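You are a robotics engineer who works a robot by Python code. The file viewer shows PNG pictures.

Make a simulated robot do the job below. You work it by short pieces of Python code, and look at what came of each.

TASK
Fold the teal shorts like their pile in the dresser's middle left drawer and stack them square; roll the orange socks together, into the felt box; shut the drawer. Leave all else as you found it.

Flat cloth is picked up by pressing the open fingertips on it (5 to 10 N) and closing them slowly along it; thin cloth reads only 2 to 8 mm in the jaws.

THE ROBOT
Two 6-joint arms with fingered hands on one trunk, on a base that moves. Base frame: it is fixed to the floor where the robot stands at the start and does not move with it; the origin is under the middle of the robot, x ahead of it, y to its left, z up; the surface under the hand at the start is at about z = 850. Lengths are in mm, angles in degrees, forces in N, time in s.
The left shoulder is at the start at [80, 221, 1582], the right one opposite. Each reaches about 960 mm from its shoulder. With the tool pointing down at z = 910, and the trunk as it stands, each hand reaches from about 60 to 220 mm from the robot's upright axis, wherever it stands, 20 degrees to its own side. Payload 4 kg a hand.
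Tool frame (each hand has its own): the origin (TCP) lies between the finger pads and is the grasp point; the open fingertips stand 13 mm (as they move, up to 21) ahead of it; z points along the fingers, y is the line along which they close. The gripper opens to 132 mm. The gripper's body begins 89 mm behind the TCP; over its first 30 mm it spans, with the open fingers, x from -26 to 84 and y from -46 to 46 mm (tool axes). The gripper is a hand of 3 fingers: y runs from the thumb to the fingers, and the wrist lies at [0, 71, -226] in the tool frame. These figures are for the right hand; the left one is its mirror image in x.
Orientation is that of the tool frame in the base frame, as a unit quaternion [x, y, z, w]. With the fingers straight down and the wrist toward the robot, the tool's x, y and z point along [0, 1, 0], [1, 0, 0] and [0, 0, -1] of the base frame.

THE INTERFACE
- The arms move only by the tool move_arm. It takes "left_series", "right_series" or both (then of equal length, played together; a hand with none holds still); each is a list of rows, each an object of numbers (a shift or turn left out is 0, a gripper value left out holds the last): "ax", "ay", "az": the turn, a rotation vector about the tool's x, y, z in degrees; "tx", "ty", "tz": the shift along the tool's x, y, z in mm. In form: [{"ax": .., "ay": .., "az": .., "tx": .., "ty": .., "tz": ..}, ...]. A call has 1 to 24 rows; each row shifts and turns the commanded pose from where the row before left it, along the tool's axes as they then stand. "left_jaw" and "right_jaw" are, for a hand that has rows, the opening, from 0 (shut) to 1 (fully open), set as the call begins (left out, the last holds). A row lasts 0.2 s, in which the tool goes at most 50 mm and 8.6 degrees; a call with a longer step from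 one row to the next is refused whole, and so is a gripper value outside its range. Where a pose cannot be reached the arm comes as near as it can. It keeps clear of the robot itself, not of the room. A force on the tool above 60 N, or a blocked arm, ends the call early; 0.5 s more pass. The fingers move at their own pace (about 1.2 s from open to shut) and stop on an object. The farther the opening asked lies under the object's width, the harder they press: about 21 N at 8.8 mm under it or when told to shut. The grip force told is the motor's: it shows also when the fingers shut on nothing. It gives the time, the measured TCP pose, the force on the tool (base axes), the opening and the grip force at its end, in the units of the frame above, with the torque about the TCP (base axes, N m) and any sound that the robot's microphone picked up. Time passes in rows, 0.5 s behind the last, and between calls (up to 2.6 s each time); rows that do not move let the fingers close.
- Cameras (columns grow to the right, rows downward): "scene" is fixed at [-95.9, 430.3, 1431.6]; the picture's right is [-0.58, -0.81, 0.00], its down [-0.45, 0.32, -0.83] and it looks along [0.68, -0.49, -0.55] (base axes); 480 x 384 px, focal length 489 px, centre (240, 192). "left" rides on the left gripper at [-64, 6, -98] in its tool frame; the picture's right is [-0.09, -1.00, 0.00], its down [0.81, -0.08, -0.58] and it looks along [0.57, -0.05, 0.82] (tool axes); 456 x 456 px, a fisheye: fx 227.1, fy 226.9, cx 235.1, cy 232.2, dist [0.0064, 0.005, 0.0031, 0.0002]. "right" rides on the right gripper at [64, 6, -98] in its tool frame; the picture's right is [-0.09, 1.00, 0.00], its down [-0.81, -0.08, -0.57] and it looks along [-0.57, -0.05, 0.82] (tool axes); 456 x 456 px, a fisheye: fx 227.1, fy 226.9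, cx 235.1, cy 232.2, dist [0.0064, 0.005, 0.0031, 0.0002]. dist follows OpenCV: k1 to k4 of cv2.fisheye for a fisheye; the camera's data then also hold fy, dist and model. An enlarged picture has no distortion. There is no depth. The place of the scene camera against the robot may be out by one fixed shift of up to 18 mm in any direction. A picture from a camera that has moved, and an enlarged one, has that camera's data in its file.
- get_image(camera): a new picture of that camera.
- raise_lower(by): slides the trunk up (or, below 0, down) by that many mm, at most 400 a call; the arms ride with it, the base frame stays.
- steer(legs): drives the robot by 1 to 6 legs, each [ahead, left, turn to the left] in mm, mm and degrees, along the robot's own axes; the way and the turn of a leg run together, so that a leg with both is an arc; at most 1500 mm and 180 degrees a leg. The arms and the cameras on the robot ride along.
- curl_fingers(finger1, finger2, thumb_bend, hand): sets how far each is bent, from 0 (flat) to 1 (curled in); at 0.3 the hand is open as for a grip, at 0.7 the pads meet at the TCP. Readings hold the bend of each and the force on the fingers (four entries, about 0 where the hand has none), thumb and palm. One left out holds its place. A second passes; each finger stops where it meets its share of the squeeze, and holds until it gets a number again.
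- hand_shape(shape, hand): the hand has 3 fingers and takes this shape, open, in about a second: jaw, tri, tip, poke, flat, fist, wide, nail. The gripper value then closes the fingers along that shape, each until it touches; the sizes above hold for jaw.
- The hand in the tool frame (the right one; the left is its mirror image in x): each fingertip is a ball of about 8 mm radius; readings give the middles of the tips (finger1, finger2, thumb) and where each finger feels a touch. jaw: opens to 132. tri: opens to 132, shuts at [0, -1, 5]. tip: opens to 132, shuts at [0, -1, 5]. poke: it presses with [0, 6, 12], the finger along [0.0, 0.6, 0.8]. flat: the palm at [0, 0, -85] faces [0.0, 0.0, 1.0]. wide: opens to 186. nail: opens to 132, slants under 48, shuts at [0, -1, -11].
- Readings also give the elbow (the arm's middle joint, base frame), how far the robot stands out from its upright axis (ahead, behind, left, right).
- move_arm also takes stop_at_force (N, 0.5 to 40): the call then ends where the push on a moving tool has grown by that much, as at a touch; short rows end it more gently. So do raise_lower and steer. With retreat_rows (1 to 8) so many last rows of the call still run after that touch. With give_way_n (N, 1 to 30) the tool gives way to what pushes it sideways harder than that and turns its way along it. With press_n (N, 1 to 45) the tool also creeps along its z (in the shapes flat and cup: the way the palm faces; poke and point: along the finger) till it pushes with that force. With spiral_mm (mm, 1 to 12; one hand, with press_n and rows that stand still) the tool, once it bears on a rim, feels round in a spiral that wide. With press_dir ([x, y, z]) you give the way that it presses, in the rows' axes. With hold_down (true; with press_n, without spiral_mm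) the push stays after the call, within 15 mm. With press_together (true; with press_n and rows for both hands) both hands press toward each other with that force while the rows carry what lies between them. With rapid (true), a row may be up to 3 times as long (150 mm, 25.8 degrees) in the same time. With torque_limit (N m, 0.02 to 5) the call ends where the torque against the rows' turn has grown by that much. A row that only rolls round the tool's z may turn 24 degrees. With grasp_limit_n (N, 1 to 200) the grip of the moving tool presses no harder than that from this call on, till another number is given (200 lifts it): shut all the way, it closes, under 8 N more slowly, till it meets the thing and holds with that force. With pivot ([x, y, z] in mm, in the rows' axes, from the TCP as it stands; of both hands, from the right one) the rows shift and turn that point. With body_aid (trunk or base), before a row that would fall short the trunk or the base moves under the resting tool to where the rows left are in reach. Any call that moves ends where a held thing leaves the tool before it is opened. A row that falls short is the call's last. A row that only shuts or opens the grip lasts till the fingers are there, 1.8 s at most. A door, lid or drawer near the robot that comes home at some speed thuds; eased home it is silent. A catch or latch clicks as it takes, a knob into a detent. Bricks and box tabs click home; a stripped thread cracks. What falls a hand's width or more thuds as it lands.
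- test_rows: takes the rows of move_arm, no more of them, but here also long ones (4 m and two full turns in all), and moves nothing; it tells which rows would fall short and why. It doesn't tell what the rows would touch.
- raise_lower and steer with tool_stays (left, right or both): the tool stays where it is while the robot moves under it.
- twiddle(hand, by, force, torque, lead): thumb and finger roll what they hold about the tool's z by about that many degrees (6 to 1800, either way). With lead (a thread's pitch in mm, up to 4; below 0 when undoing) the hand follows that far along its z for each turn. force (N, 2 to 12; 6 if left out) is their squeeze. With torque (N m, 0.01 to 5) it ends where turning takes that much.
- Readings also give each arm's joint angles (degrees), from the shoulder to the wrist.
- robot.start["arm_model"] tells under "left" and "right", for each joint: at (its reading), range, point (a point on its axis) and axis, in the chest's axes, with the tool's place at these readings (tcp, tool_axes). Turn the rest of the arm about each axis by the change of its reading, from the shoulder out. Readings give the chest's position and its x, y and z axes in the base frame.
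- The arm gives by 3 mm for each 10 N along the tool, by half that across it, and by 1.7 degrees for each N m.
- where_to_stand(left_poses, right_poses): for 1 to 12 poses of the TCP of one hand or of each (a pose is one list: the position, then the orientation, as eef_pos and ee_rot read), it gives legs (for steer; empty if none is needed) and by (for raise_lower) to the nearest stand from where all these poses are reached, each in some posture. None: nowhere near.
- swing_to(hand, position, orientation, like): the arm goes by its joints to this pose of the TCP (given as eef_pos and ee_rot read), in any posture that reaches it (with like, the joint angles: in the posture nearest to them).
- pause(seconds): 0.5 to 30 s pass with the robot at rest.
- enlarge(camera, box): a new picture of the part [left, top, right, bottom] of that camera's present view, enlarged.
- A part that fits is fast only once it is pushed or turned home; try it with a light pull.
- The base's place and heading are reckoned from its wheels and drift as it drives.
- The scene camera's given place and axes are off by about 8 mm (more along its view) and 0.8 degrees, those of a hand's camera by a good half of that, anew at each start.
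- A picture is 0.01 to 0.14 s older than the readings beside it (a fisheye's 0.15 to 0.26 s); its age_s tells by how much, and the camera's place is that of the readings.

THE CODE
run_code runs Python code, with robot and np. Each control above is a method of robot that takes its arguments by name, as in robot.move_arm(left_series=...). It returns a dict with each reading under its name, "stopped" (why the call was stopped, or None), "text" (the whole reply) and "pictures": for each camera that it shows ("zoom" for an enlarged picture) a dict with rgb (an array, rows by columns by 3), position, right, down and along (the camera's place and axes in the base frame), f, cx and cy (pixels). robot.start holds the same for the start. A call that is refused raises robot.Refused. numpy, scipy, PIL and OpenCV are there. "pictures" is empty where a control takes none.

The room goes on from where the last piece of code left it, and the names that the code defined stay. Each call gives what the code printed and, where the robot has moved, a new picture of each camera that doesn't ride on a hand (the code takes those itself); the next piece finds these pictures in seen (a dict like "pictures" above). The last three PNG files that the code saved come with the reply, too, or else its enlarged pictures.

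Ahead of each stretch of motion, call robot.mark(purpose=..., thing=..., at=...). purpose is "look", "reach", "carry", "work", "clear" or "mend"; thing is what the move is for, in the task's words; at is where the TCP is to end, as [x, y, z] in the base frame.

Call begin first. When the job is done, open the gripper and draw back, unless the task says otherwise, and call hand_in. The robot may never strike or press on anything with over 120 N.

Request:
begin()

```text
The code runs in /workdir/runs/start0.
time: 0.0
left_eef_pos: [554.2, 394.6, 949.7]
left_ee_rot: [0.707, 0.707, -0.001, 0.0]
left_force: [0.0, 0.0, 0.0]
left_moment: [0.0, 0.0, 0.0]
left_opening: 131.8
left_finger_force: 0.2
left_shape: jaw
left_bend: [0.3, 0.3, 0.3]
left_finger forces: [0.2, 0.1, 0.0, 0.1, 0.2, 0.0]
left_fingertips: [[-11.9, 73.9, 4.7], [11.8, 74.4, 5.0], [-0.3, -75.3, 3.6]]
left_joint angles: [17.7, 34.7, 0.0, 41.7, -12.4, -114.4, -19.0]
left_elbow: [313.0, 295.0, 1295.0]
right_eef_pos: [561.0, -81.9, 950.1]
right_ee_rot: [0.707, 0.707, -0.001, 0.0]
right_force: [0.0, 0.0, 0.0]
right_moment: [0.0, 0.0, 0.0]
right_opening: 131.8
right_finger_force: 0.0
right_shape: jaw
right_bend: [0.3, 0.3, 0.3]
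right_finger forces: [0.0, 0.0, 0.0, 0.0, 0.1, 0.0]
right_fingertips: [[12.1, 74.1, 4.5], [-11.8, 73.5, 4.6], [0.2, -74.9, 4.5]]
right_joint angles: [-14.2, 33.9, 0.0, 43.2, 10.0, -115.7, 15.3]
right_elbow: [313.0, -162.0, 1291.0]
trunk travel left (down, up): [-834.0, 6.0]
robot x, y, heading: [-2.0, 0.2, 0.2]
stands out: [690.0, 290.0, 440.0, 310.0]
chest position: [5.2, 1.4, 1581.4]
chest axes: [[1.0, 0.0, -0.0033], [0.0, 1.0, -0.0009], [0.0033, 0.0009, 1.0]]
at 0 s; pictures: scene
```

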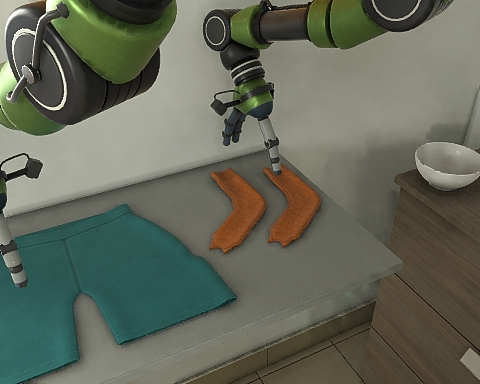

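```python
from PIL import Image
import json
def save(p,name,s=2):
    im=Image.fromarray(p['rgb']); 
    im=im.resize((im.width*s,im.height*s),Image.LANCZOS); im.save(name)
for c in ['left','right','scene']:
    r=robot.get_image(camera=c)
    p=r['pictures'][c]
    print(c,{k:v for k,v in p.items() if k!='rgb'})
    save(p,c+'.png')
print(robot.start.keys())
print(robot.start['arm_model'])
```

```text
left {'position': array([ 560. ,  331.2, 1047.8]), 'right': array([-0.9956, -0.0939,  0.0019]), 'down': array([-0.0757,  0.8151,  0.5743]), 'along': array([-0.0555,  0.5717, -0.8186]), 'f': 227.1, 'cx': 235.1, 'cy': 232.2, 'fy': 226.9, 'dist': array([0.0064, 0.005 , 0.0031, 0.0002]), 'model': 'fisheye', 'age_s': 0.225}
right {'position': array([ 567.7,  -18.8, 1047.1]), 'right': array([ 0.9958, -0.0913, -0.0017]), 'down': array([-0.0737, -0.8139,  0.5763]), 'along': array([-0.054 , -0.5738, -0.8173]), 'f': 227.1, 'cx': 235.1, 'cy': 232.2, 'fy': 226.9, 'dist': array([0.0064, 0.005 , 0.0031, 0.0002]), 'model': 'fisheye', 'age_s': 0.241}
scene {'position': array([ -95.9,  430.3, 1431.6]), 'right': array([-0.5849, -0.8111,  0.    ]), 'down': array([-0.4482,  0.3232, -0.8335]), 'along': array([ 0.676 , -0.4875, -0.5526]), 'f': 488.8, 'cx': 240.0, 'cy': 192.0, 'age_s': 0.052}
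dict_keys(['stopped', 'text', 'time', 'left_eef_pos', 'left_ee_rot', 'left_force', 'left_moment', 'left_opening', 'left_finger_force', 'left_shape', 'left_bend', 'left_finger forces', 'left_fingertips', 'left_joint angles', 'left_elbow', 'right_eef_pos', 'right_ee_rot', 'right_force', 'right_moment', 'right_opening', 'right_finger_force', 'right_shape', 'right_bend', 'right_finger forces', 'right_fingertips', 'right_joint angles', 'right_elbow', 'trunk travel left (down, up)', 'robot x, y, heading', 'stands out', 'chest position', 'chest axes', 'pictures', 'arm_model'])
{'left': {'at': [17.72, 34.73, 0.0, 41.68, -12.36, -114.42, -18.95], 'range': [[-107.0, 107.0], [-66.0, 124.0], [0.0, 0.0], [2.0, 147.0], [-164.0, 164.0], [-115.0, 115.0], [-172.0, 172.0]], 'point': [[74.5, 219.4, 104.2], [74.8, 219.5, 0.6], [136.2, 239.0, -91.7], [309.0, 294.2, -285.1], [402.0, 323.9, -347.4], [617.5, 392.8, -401.3], [572.8, 392.8, -455.2]], 'axis': [[-0.0033, -0.0009, 1.0], [0.3044, -0.9526, 0.0002], [0.0, 0.0, 0.0], [0.3044, -0.9526, 0.0002], [-0.9266, -0.296, 0.2317], [0.2501, -0.9456, -0.2081], [0.6387, -0.0004, 0.7694]], 'slides': [False, False, False, False, False, False, False], 'tcp': [548.0, 392.9, -627.3], 'tool_axes': [[-0.0002, 1.0, 0.0006], [1.0, 0.0002, 0.0053], [0.0053, 0.0006, -1.0]]}, 'right': {'at': [-14.15, 33.87, 0.0, 43.19, 10.0, -115.73, 15.33], 'range': [[-107.0, 107.0], [-66.0, 124.0], [0.0, 0.0], [2.0, 147.0], [-164.0, 164.0], [-115.0, 115.0], [-172.0, 172.0]], 'point': [[74.5, -222.3, 103.8], [74.8, -222.2, 0.2], [135.9, -206.8, -93.0], [308.9, -163.2, -289.2], [404.3, -139.1, -350.4], [624.3, -83.6, -401.7], [579.6, -83.6, -455.6]], 'axis': [[0.0033, 0.0009, -1.0], [0.2445, -0.9697, 0.0], [0.0, 0.0, 0.0], [0.2445, -0.9697, 0.0], [0.9457, 0.2385, -0.2207], [0.2036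, -0.9643, -0.1694], [-0.6387, 0.0003, -0.7694]], 'slides': [False, False, False, False, False, False, False], 'tcp': [554.8, -83.5, -627.7], 'tool_axes': [[-0.0003, 1.0, 0.0006], [1.0, 0.0003, 0.0053], [0.0053, 0.0006, -1.0]]}}
at 0 s; pictures: left.png, right.png, scene.png
```

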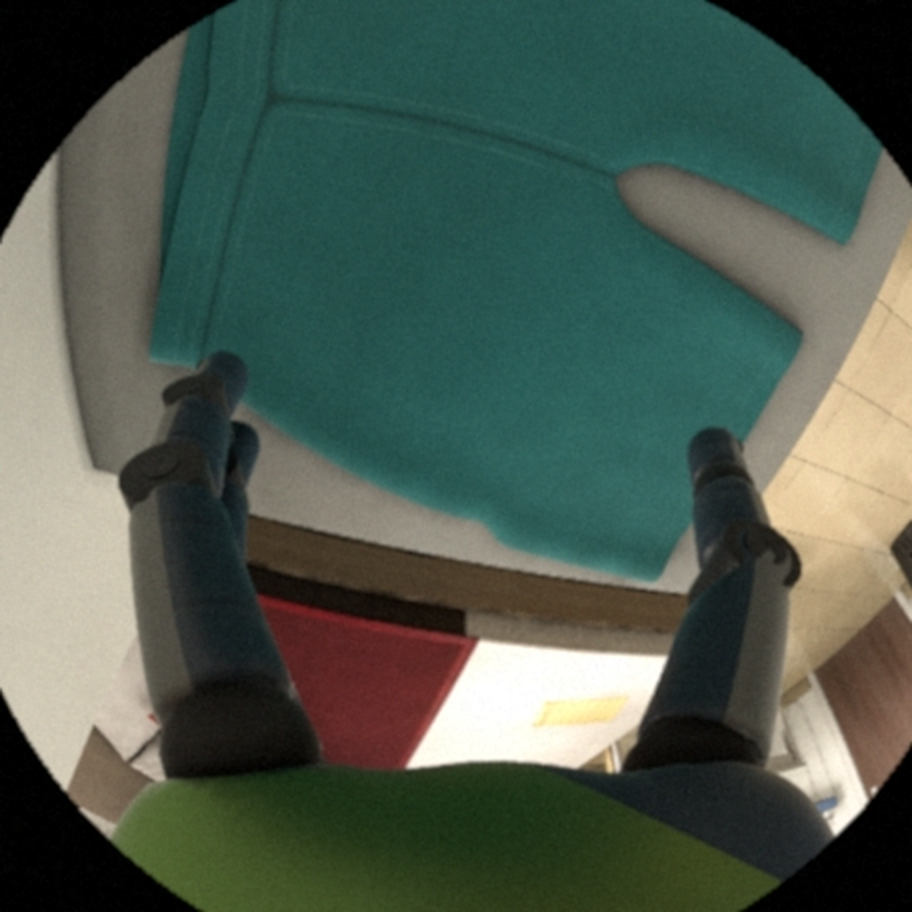

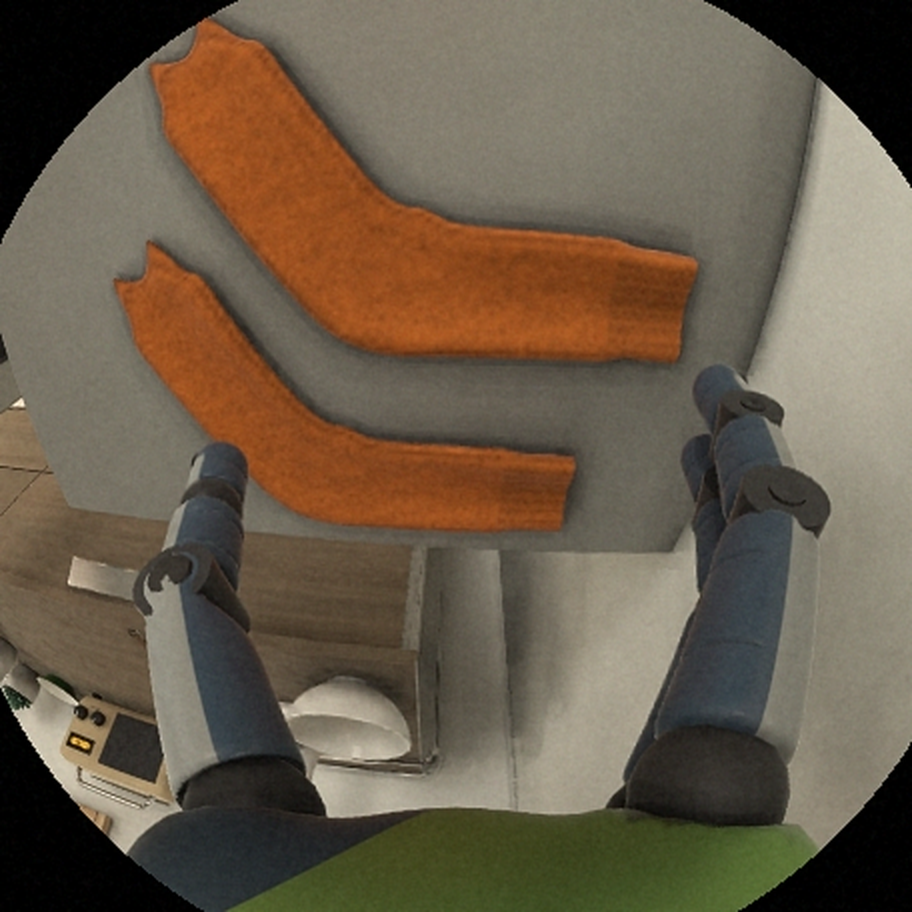

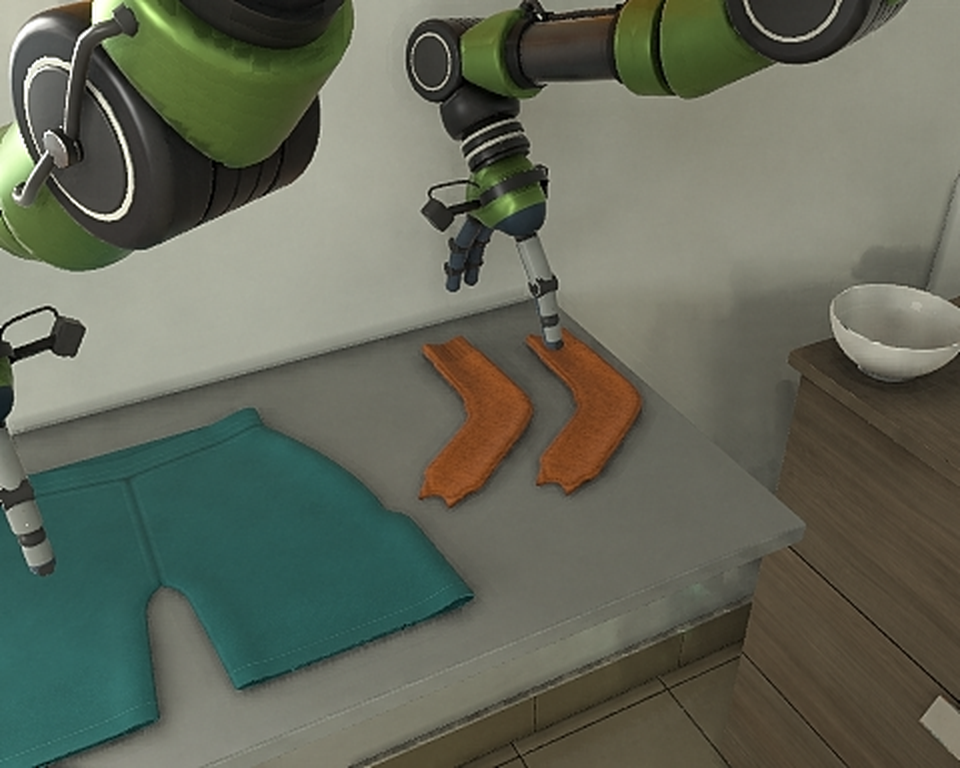

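```python
import cv2
from scipy.spatial.transform import Rotation as Rot
np.set_printoptions(precision=1,suppress=True,linewidth=160)
def proj(p,P):
    P=np.asarray(P,float); d=P-p['position']
    x=d@p['right']; y=d@p['down']; z=d@p['along']
    if p.get('model')=='fisheye':
        r=np.hypot(x,y); th=np.arctan2(r,z); k=p['dist']
        td=th*(1+k[0]*th**2+k[1]*th**4+k[2]*th**6+k[3]*th**8)
        s=td/np.maximum(r,1e-9)
        return np.stack([p['cx']+p['f']*x*s,p['cy']+p['fy']*y*s],-1)
    z=np.where(z>1,z,np.nan)
    return np.stack([p['cx']+p['f']*x/z,p['cy']+p['f']*y/z],-1)
def ray(p,u,v):
    if p.get('model')=='fisheye':
        a=(u-p['cx'])/p['f']; b=(v-p['cy'])/p['fy']; td=np.hypot(a,b); th=td; k=p['dist']
        for i in range(10): th=td/(1+k[0]*th**2+k[1]*th**4+k[2]*th**6+k[3]*th**8)
        s=np.sin(th)/max(td,1e-9)
        d=a*s*p['right']+b*s*p['down']+np.cos(th)*p['along']
    else:
        d=(u-p['cx'])/p['f']*p['right']+(v-p['cy'])/p['f']*p['down']+p['along']
    return d/np.linalg.norm(d)
def hit(p,u,v,val,ax=2):
    d=ray(p,u,v); t=(val-p['position'][ax])/d[ax]; return p['position']+t*d
def tri(obs):
    A=np.zeros((3,3));b=np.zeros(3)
    for p,u,v in obs:
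        d=ray(p,u,v);M=np.eye(3)-np.outer(d,d);A+=M;b+=M@p['position']
    X=np.linalg.solve(A,b)
    return X,[float(np.linalg.norm(np.cross(X-p['position'],ray(p,u,v)))) for p,u,v in obs]
from PIL import ImageDraw
def ortho(p,z,xr,yr,res=1.0,name=None,grid=50):
    # up = +x, left=+y
    xs=np.arange(xr[1],xr[0],-res); ys=np.arange(yr[1],yr[0],-res)
    X,Y=np.meshgrid(xs,ys,indexing='ij')
    uv=proj(p,np.stack([X,Y,np.full_like(X,z)],-1)).astype(np.float32)
    uv=np.nan_to_num(uv,nan=-10)
    im=cv2.remap(p['rgb'],uv[...,0],uv[...,1],cv2.INTER_CUBIC)
    I=Image.fromarray(im)
    if grid:
        D=ImageDraw.Draw(I,'RGBA')
        for x in np.arange(np.ceil(xr[0]/grid)*grid,xr[1],grid):
            v=(xr[1]-x)/res; D.line([(0,v),(I.width,v)],fill=(255,255,255,60)); D.text((2,v),str(int(x)),fill=(255,255,0,255))
        for y in np.arange(np.ceil(yr[0]/grid)*grid,yr[1],grid):
            u=(yr[1]-y)/res; D.line([(u,0),(u,I.height)],fill=(255,255,255,60)); D.text((u+1,2),str(int(y)),fill=(255,255,0,255))
    if name: I.save(name)
    return I
def view(p,look,up=(0,0,1),f=400,W=900,H=700,name=None):
    a=np.array(look,float);a/=np.linalg.norm(a); r=np.cross(a,up);r/=np.linalg.norm(r);d=np.cross(a,r)
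    U,V=np.meshgrid(np.arange(W)-W/2,np.arange(H)-H/2)
    P=p['position']+(a*f+U[...,None]*r+V[...,None]*d)
    uv=np.nan_to_num(proj(p,P).astype(np.float32),nan=-10)
    im=cv2.remap(p['rgb'],uv[...,0],uv[...,1],cv2.INTER_CUBIC)
    if name: Image.fromarray(im).save(name)
    return dict(rgb=im,position=p['position'],right=r,down=d,along=a,f=f,cx=W/2,cy=H/2)
def pic(c): return robot.get_image(camera=c)['pictures'][c]
S0=pic('scene');L0=pic('left');R0=pic('right')
ortho(S0,852,(200,850),(-400,700),1,'a.png')
ortho(L0,852,(200,850),(-200,800),1,'b.png')
vR0=view(R0,(-0.3,-1,-0.45),f=420,name='c.png')
```

```text
at 0 s; pictures: a.png, b.png, c.png
```

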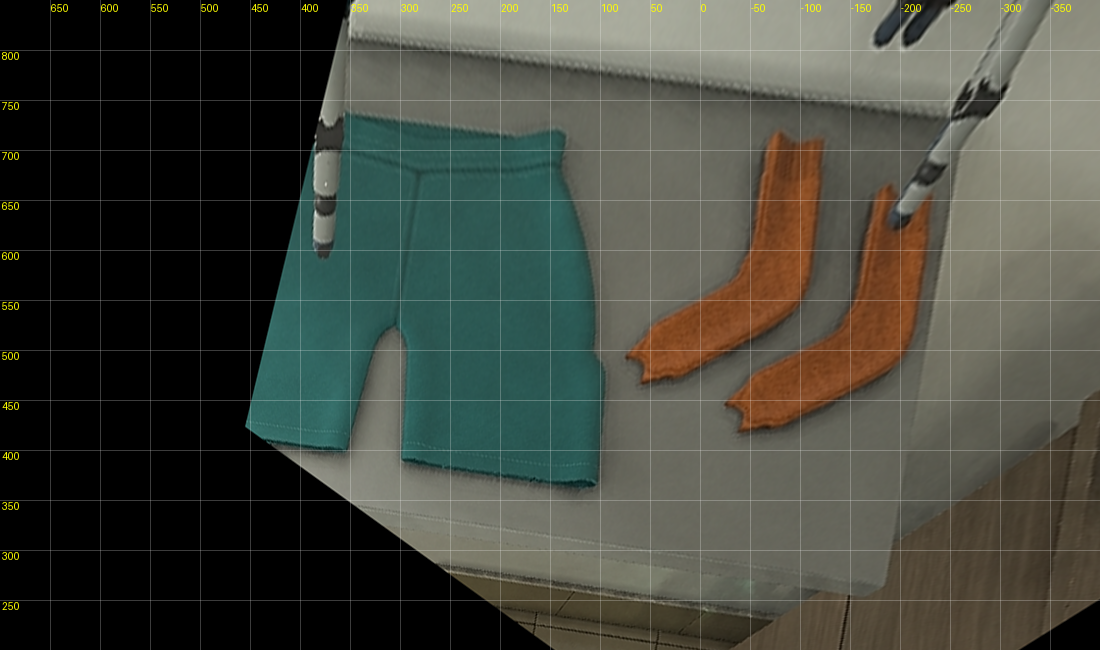

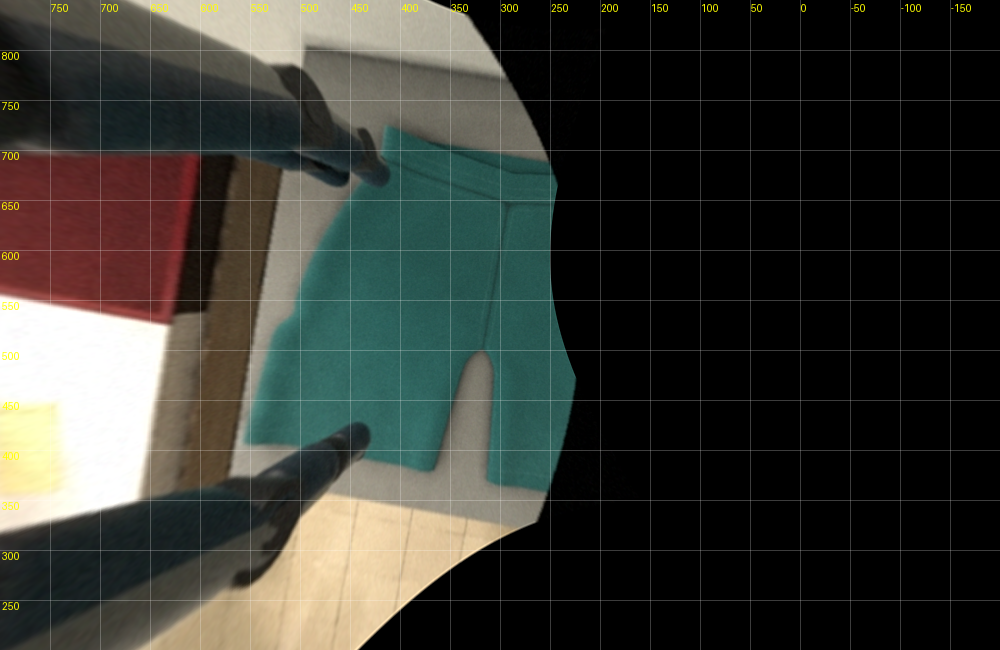

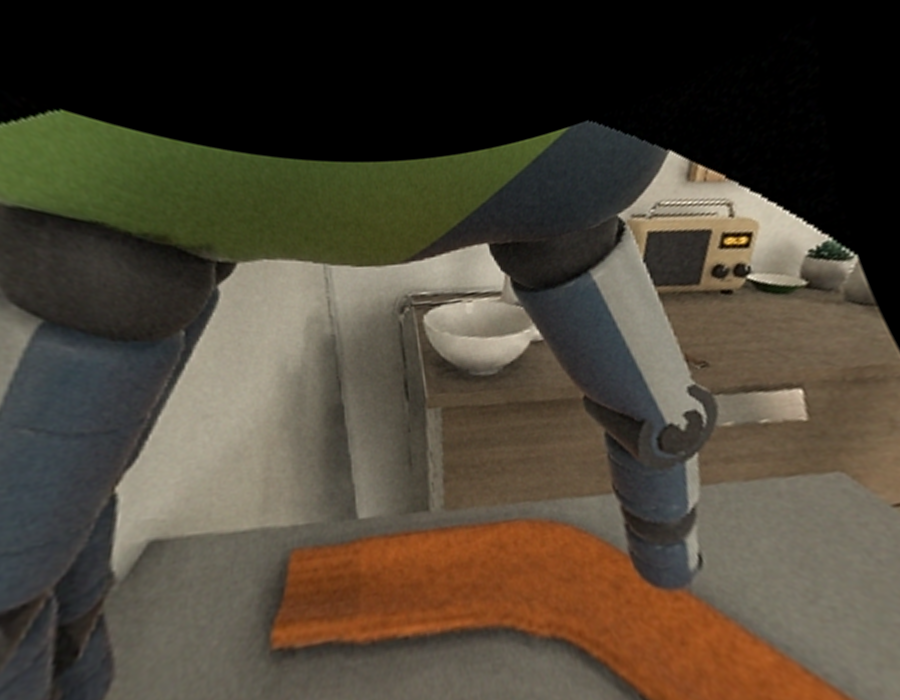

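```python
ortho(R0,852,(200,850),(-400,300),1,'a.png')
z1=robot.enlarge(camera='scene',box=[340,120,480,384])['pictures']['zoom']
Image.fromarray(z1['rgb']).save('b.png'); print(z1['rgb'].shape)
z2=robot.enlarge(camera='right',box=[0,220,240,456])['pictures']['zoom']
Image.fromarray(z2['rgb']).save('c.png'); print({k:v for k,v in z2.items() if k!='rgb'},z2['rgb'].shape)
# crotch, inner hem corners
for a,b in [((163,585),(618,180)),((158,719),(803,335)),((238,688),(846,243)),((128,481),(272,98))]:
    print(tri([(S0,a[0]/2,a[1]/2),(L0,b[0]/2,b[1]/2)]))
for a,b in [((421,347),(697,260)),((463,338),(679,360)),((419,496),(207,18)),((450,506),(151,66)),((537,484),(150,241)),((569,494),(115,281)),((805,527),(70,505))]:
    print(tri([(S0,a[0]/2,a[1]/2),(R0,b[0]/2,b[1]/2)]))
```

```text
(384, 480, 3)
{'position': array([ 567.7,  -18.8, 1047.1]), 'right': array([ 1. , -0.1, -0. ]), 'down': array([-0.1, -0.8,  0.6]), 'along': array([-0.1, -0.6, -0.8]), 'f': 204.5, 'cx': 438.5, 'cy': 17.1, 'age_s': 0.241} (456, 456, 3)
(array([504.1, 314. , 870.1]), [6.191583976485377, 6.191583976485485])
(array([389.1, 360.8, 864.2]), [4.82425904706632, 4.8242590470663815])
(array([379.3, 306.9, 864.9]), [6.494428311852629, 6.494428311852596])
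(array([632. , 293.7, 881.9]), [4.629795808558981, 4.629795808558907])
(array([650.9, -40.3, 892.9]), [7.200916745915994, 7.200916745915965])
(array([642. , -82.1, 895.4]), [2.163352692810322, 2.1633526928102773])
(array([476.2,  79. , 867.6]), [4.605245468779491, 4.605245468779469])
(array([448. ,  66.3, 869.9]), [3.3162522939722594, 3.3162522939723704])
(array([428.6, -11.8, 870.2]), [0.43047711655786325, 0.4304771165577774])
(array([400.7, -24.4, 870.7]), [0.6885385276528844, 0.6885385276529093])
(array([ 253.4, -162.4,  863.3]), [3.7378618186444297, 3.7378618186444257])
at 0 s; pictures: a.png, b.png, c.png
```

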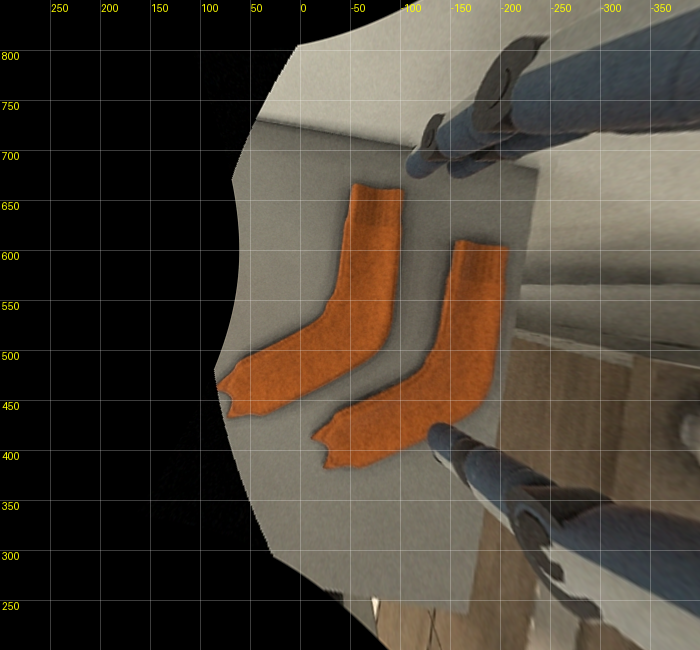

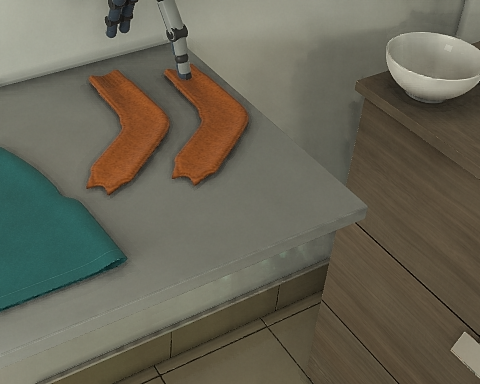

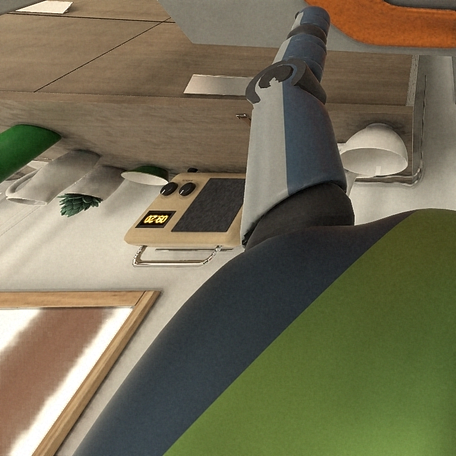

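```python
st=robot.start
def tips(r,h):
    R=Rot.from_quat(r[h+'_ee_rot']).as_matrix()
    return np.array(r[h+'_eef_pos'])+np.array(r[h+'_fingertips'])@R.T
for h in ['left','right']:
    T=tips(st,h); print(T); print(proj(S0,T)*2)
print(proj(S0,[R0['position'],L0['position']])*2)
def crop(p,box,s,name,pts=[]):
    im=Image.fromarray(p['rgb']).crop(box).resize(((box[2]-box[0])*s,(box[3]-box[1])*s),Image.BICUBIC)
    D=ImageDraw.Draw(im)
    for q in pts:
        u=(q[0]-box[0]+.5)*s; v=(q[1]-box[1]+.5)*s; D.ellipse([u-3,v-3,u+3,v+3],outline=(255,0,0))
    im.save(name)
crop(S0,(200,90,320,190),8,'a.png',proj(S0,tips(st,'right')))
crop(S0,(0,140,100,300),6,'b.png',proj(S0,tips(st,'left')))
crop(R0,(0,160,456,330),3,'c.png',proj(R0,tips(st,'right')))
```

```text
[[628.1 382.7 944.9]
 [628.6 406.4 944.6]
 [478.9 394.3 946.2]]
[[ -1.4 466.3]
 [-33.  477.2]
 [ 34.9 580.2]]
[[635.1 -69.8 945.5]
 [634.5 -93.7 945.4]
 [486.1 -81.7 945.7]]
[[458.7 302.3]
 [477.9 296.1]
 [560.3 361.1]]
[[453.5 248.4]
 [ 58.8 375.5]]
at 0 s; pictures: a.png, b.png, c.png
```

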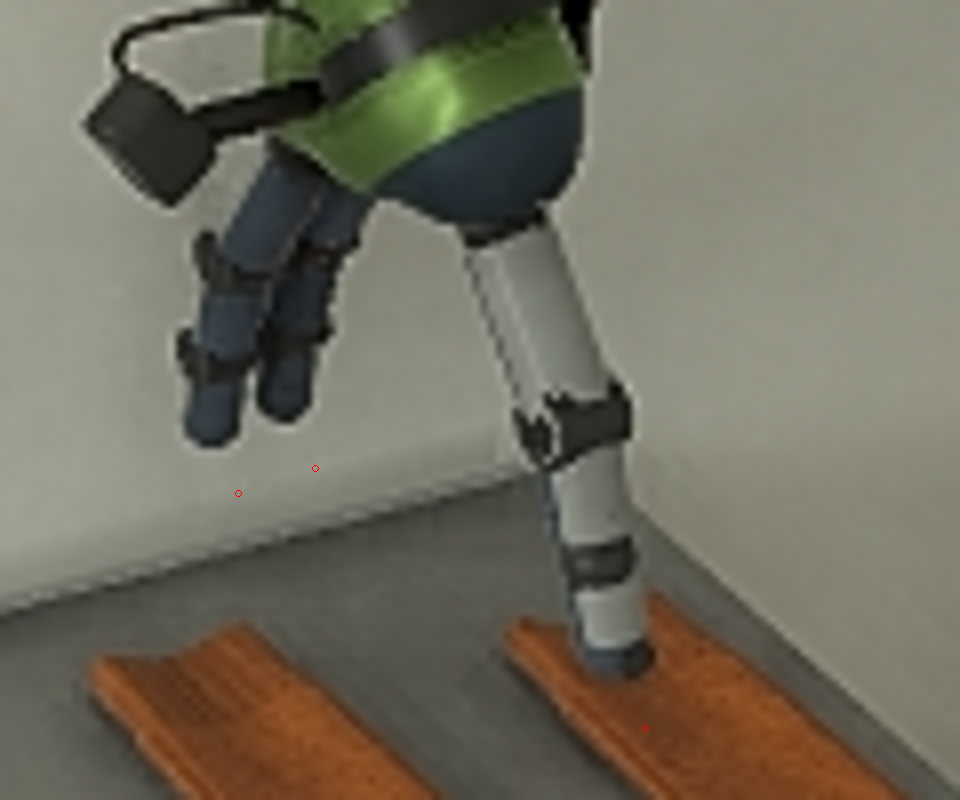

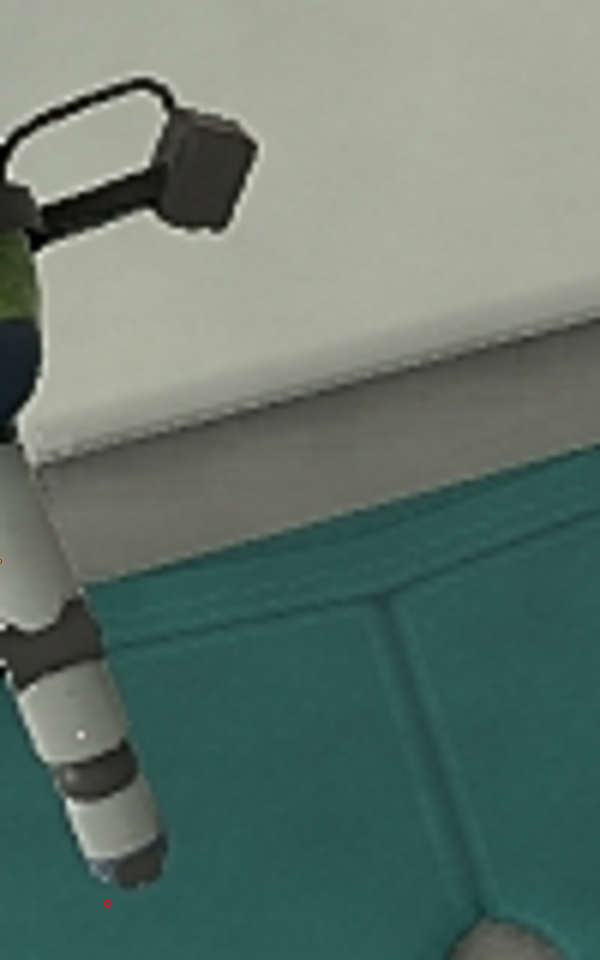

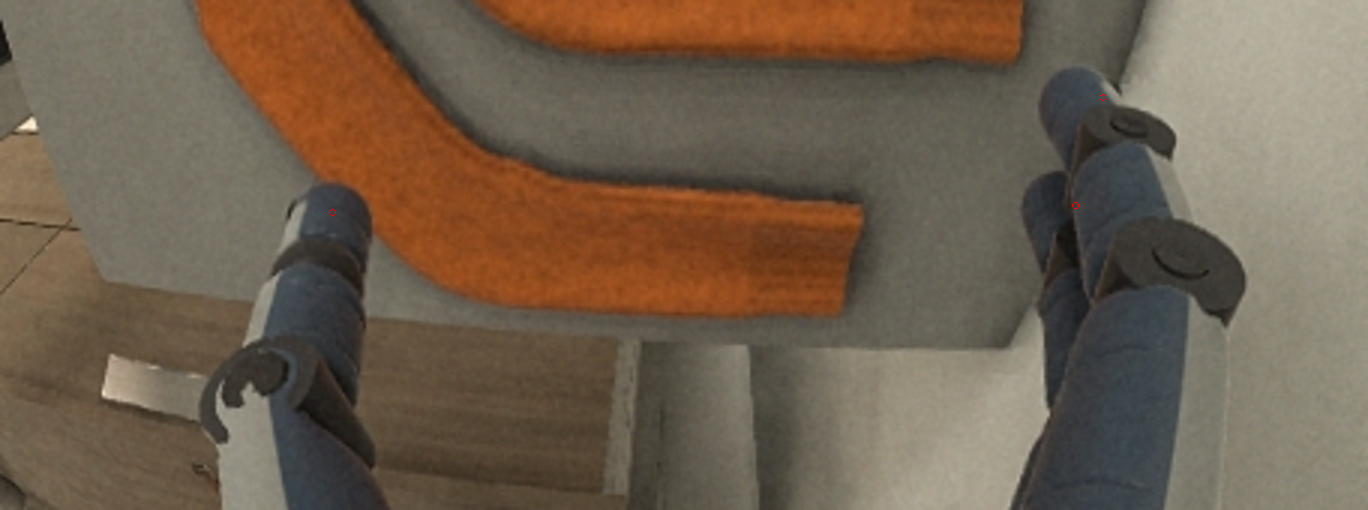

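```python
from scipy.optimize import least_squares
CAL={'scene':np.zeros(6),'left':np.zeros(6),'right':np.zeros(6)}
def corr(p,c):
    if isinstance(c,str): c=CAL[c]
    M=np.stack([p['right'],p['down'],p['along']],1)
    M2=M@Rot.from_rotvec(np.radians(c[3:])).as_matrix()
    q=dict(p); q['position']=p['position']+M@c[:3]; q['right'],q['down'],q['along']=M2.T
    return q
crop(L0,(40,160,420,260),3,'a.png',proj(L0,tips(st,'left')))
TR=tips(st,'right');TL=tips(st,'left')
known=[('scene',S0,TR[0],(226.1,142.3)),('scene',S0,TR[1],(235.0,139.1)),('scene',S0,TR[2],(276.4,170.8)),('scene',S0,TL[2],(21.2,282.0)),
 ('right',R0,TR[0],(1078/3-.5,160+105/3-.5)),('right',R0,TR[1],(1054/3-.5,160+205/3-.5)),('right',R0,TR[2],(331/3-.5,160+222/3-.5)),
 ('left',L0,TL[0],(224/2-.5,374/2-.5)),('left',L0,TL[1],(239/2-.5,441/2-.5)),('left',L0,TL[2],(714/2-.5,453/2-.5))]
h=lambda a:(a[0]/2-.5,a[1]/2-.5)
pairs=[('left',L0,h(a),h(b),z) for a,b,z in [((163,585),(618,180),4),((158,719),(803,335),4),((238,688),(846,243),4),((128,481),(272,98),6)]]+\
 [('right',R0,h(a),h(b),z) for a,b,z in [((421,347),(697,260),8),((463,338),(679,360),8),((419,496),(207,18),6),((450,506),(151,66),6),((537,484),(150,241),6),((569,494),(115,281),6),((805,527),(70,505),0)]]
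def res(x):
    C={'scene':x[:6],'left':x[6:12],'right':x[12:18]};z=x[18]
    r=list(x[:3]/12)+list(x[3:6]/.6)+list(x[6:9]/3.5)+list(x[9:12]/.35)+list(x[12:15]/3.5)+list(x[15:18]/.35)+[(z-850)/6]
    for c,p,P,uv in known: r+=list((proj(corr(p,C[c]),P)-uv)/(0.7 if c=='scene' else 1.5))
    for c,p,a,b,dz in pairs: r+=list((hit(corr(S0,C['scene']),*a,z+dz)-hit(corr(p,C[c]),*b,z+dz))[:2]/3)
    return np.array(r)
o=least_squares(res,np.r_[np.zeros(18),850],loss='soft_l1'); print(o.x[:6],o.x[6:12],o.x[12:18],o.x[18]); print(res(o.x)[19:])
CAL={'scene':o.x[:6],'left':o.x[6:12],'right':o.x[12:18]}
S=corr(S0,'scene');Lc=corr(L0,'left');Rc=corr(R0,'right')
print('dresser top corner',tri([(S,*h((790,356))),(Rc,*h((415,651)))]))
print('bowl base',tri([(S,*h((885,372))),(Rc,*h((350,682)))]))
print('table corners',hit(S,*h((805,527)),850),hit(Rc,*h((673,552)),850),hit(Lc,*h((93,467)),850))
A=np.array(ortho(S,854,(200,850),(-300,700),1));B=np.array(ortho(Lc,854,(200,850),(-300,700),1));C=np.array(ortho(Rc,854,(200,850),(-300,700),1))
Image.fromarray((A*.5+np.where(np.arange(1000)[None,:,None]<550,B,C)*.5).astype(np.uint8)).save('b.png')
```

```text
[  2.   -1.8 -15.9  -1.2   0.2   0.8] [-2.   3.3 -5.5 -0.  -0.1 -0.4] [ 2.6 -0.7 -4.4  0.1 -0.   0.2] 850.9598561481046
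[ 0.   0.3  0.8  0.3 -0.   0.2 -0.  -0.5  0.2 -0.2  0.1  0.9  0.4 -0.8  0.3  0.1 -0.8  0.6  0.5  0.2  0.5 -1.   0.5 -0.2  0.8 -0.4 -0.9  0.   1.6 -0.3 -1.1
  0.  -0.8  0.7  0.3 -0.5 -0.9  0.1 -0.2 -0.4 -0.1  0.6]
dresser top corner (array([ 469.9, -442.5,  791.3]), [5.356983456125996, 5.3569834561260805])
bowl base (array([ 378. , -500.1,  797.5]), [2.082453935125513, 2.082453935125653])
table corners [ 236.3 -162.7  850. ] [ 687.8 -240.9  850. ] [819.9 502.5 850. ]
at 0 s; pictures: a.png, b.png
```

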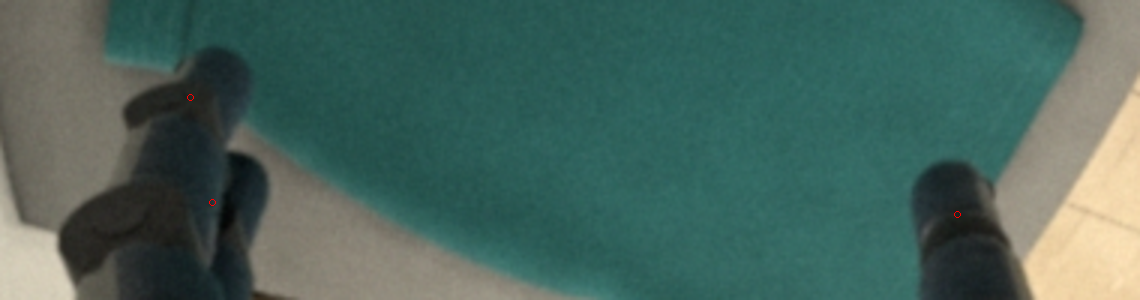

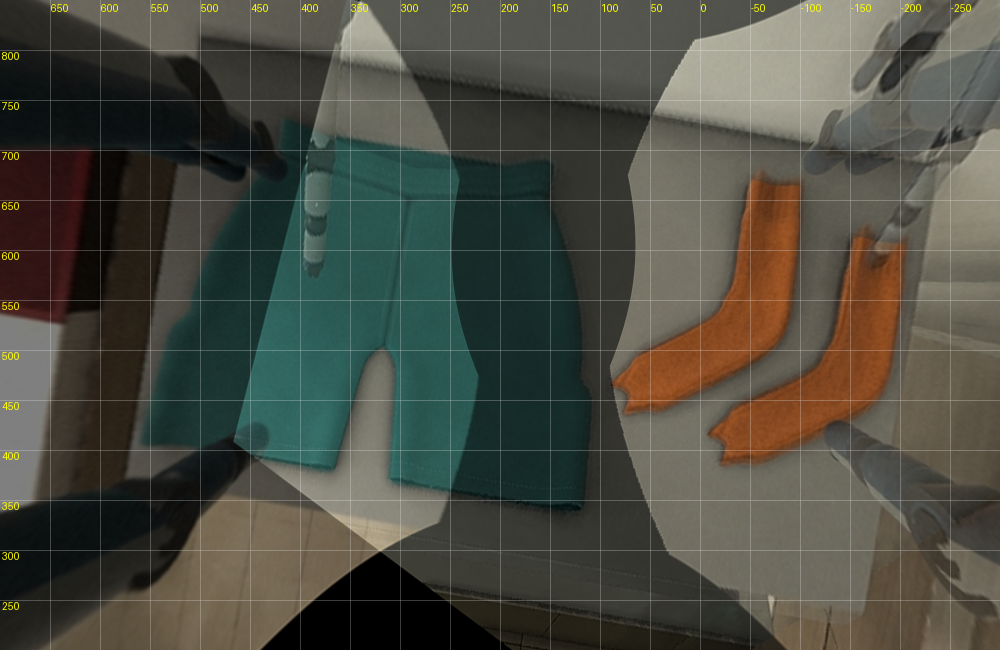

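```python
z1=robot.enlarge(camera='scene',box=[360,144,480,240])['pictures']['zoom']
z2=robot.enlarge(camera='scene',box=[360,288,480,384])['pictures']['zoom']
Image.fromarray(np.vstack([z1['rgb'],z2['rgb']])).resize((720,1152),Image.BICUBIC).save('a.png')
for uv in [(790,356),(960,460)]:
    print(hit(S,*h(uv),791))
for uv in [(415,651),(250,640),(140,620),(60,596),(10,575)]:
    print(hit(Rc,*h(uv),791))
def facade(p,P0,hd,ur,zr,res,name):
    # plane through P0, normal heading hd (direction in which the viewer looks)
    a=np.radians(hd); rt=np.array([np.sin(a),-np.cos(a),0])
    us=np.arange(ur[0],ur[1],res); zs=np.arange(zr[1],zr[0],-res)
    U,Z=np.meshgrid(us,zs); P=np.array([P0[0],P0[1],0])+U[...,None]*rt+Z[...,None]*np.array([0,0,1.])
    uv=np.nan_to_num(proj(p,P).astype(np.float32),nan=-10)
    I=Image.fromarray(cv2.remap(p['rgb'],uv[...,0],uv[...,1],cv2.INTER_CUBIC)); D=ImageDraw.Draw(I,'RGBA')
    for u in np.arange(np.ceil(ur[0]/50)*50,ur[1],50):
        x=(u-ur[0])/res; D.line([(x,0),(x,I.height)],fill=(255,255,255,50)); D.text((x+1,2),str(int(u)),fill=(255,255,0,255))
    for z in np.arange(np.ceil(zr[0]/50)*50,zr[1],50):
        y=(zr[1]-z)/res; D.line([(0,y),(I.width,y)],fill=(255,255,255,50)); D.text((2,y),str(int(z)),fill=(255,255,0,255))
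    I.save(name)
facade(S,(468,-452),-100,(-100,1000),(0,900),1,'b.png')
facade(Rc,(468,-452),-100,(-100,1300),(0,900),1.25,'c.png')
```

```text
[ 474.7 -451.9  791. ]
[ 238.7 -433.4  791. ]
[ 470.9 -432.9  791. ]
[ 275.2 -419.2  791. ]
[ 107.9 -398.5  791. ]
[ -46.2 -367.1  791. ]
[-159.2 -333.1  791. ]
at 0 s; pictures: a.png, b.png, c.png
```

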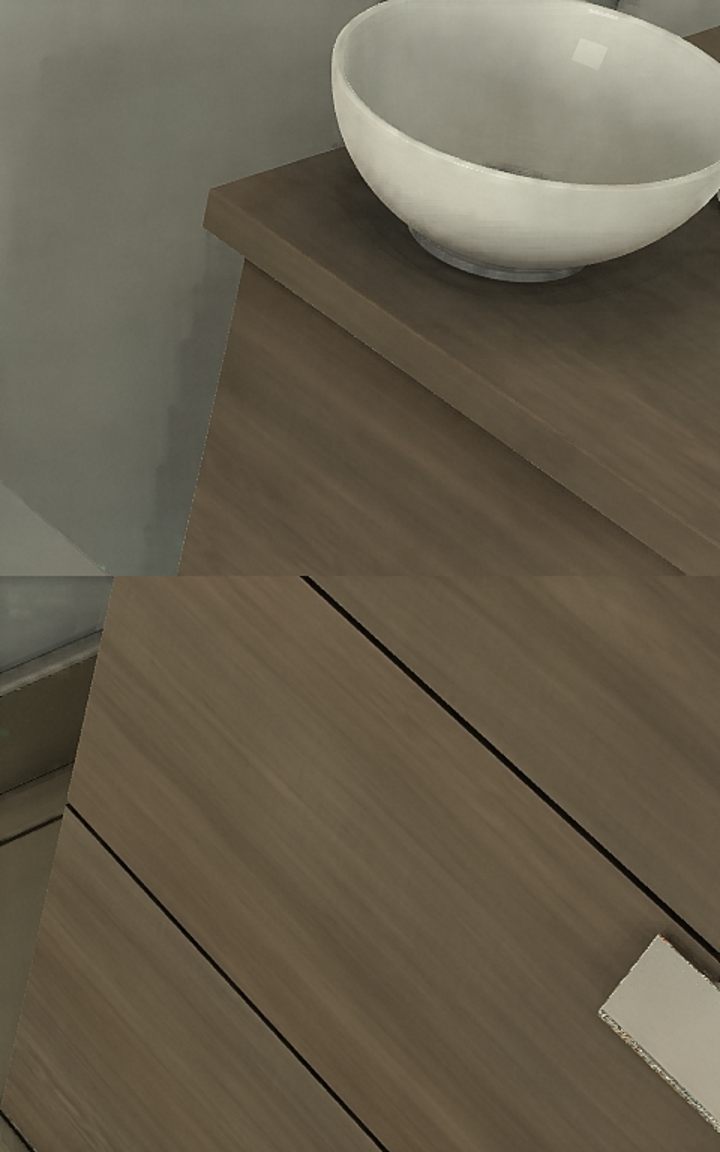

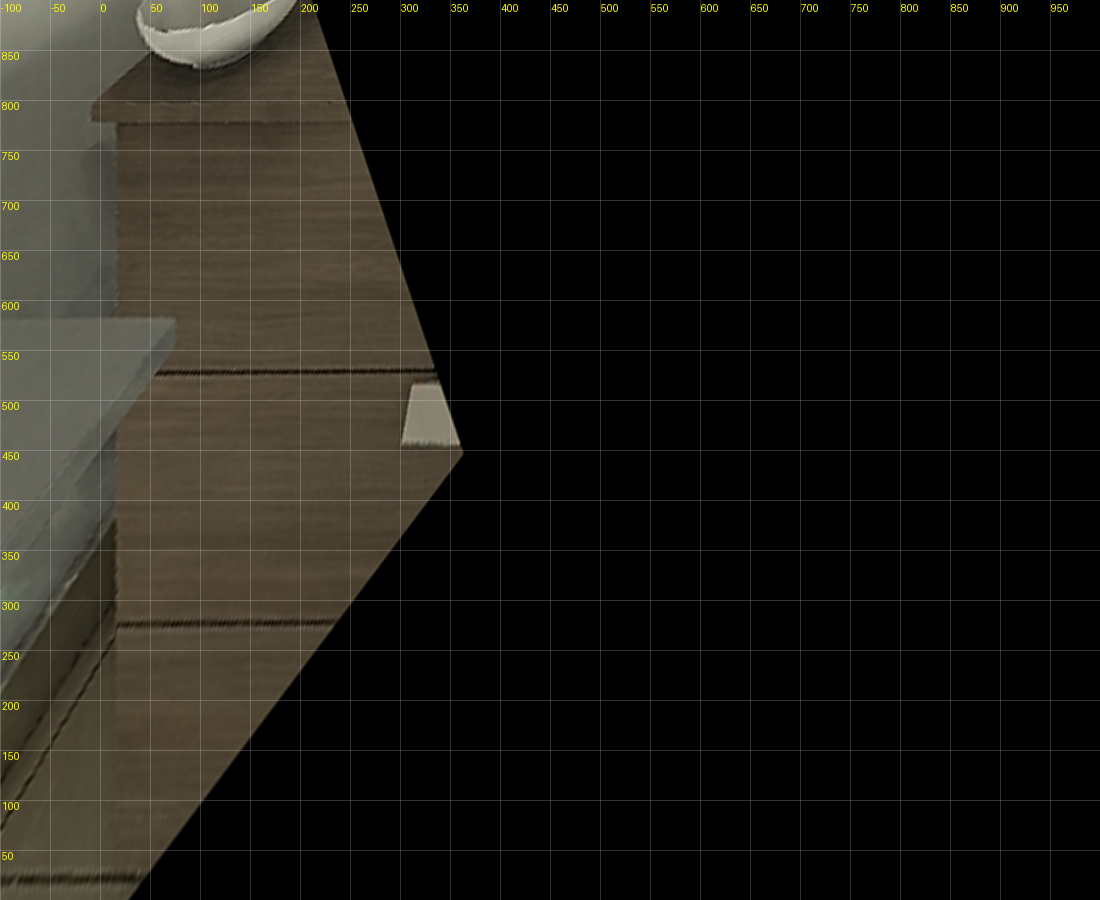

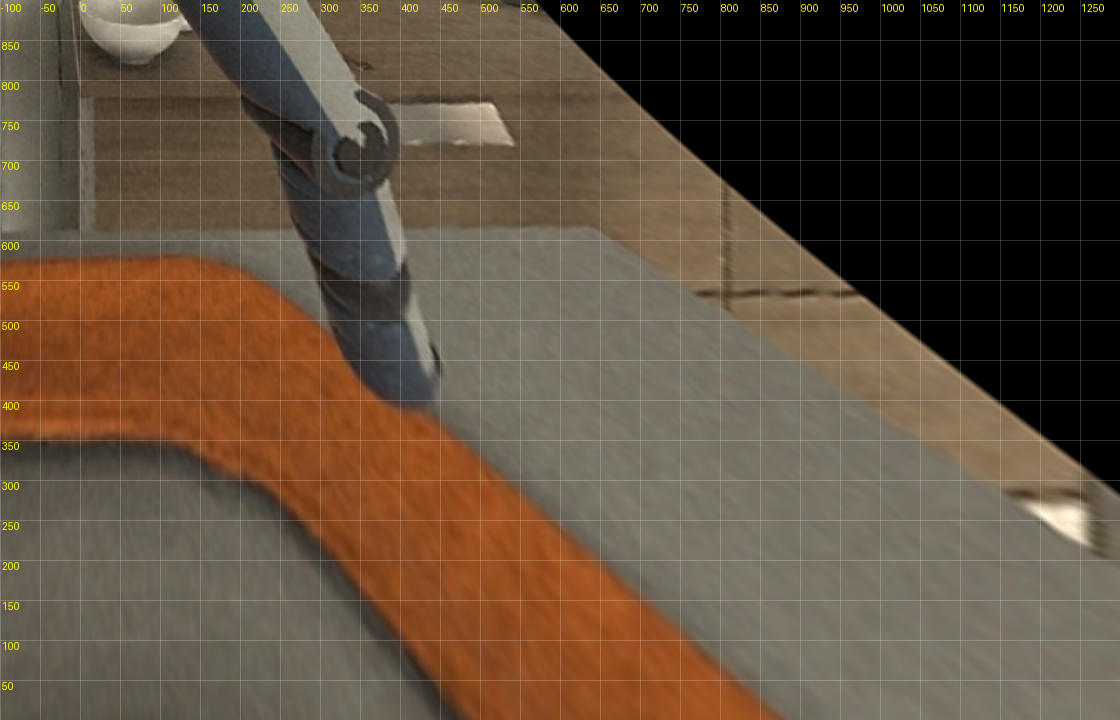

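```python
ortho(Lc,0,(-1500,1500),(-500,2500),3,'a.png',grid=250)
view(Lc,(-0.6,1,-0.6),f=350,name='b.png')
z2=robot.enlarge(camera='left',box=[300,130,456,430])['pictures']['zoom']
Image.fromarray(z2['rgb']).resize((912,912),Image.BICUBIC).save('c.png')
```

```text
at 0 s; pictures: a.png, b.png, c.png
```

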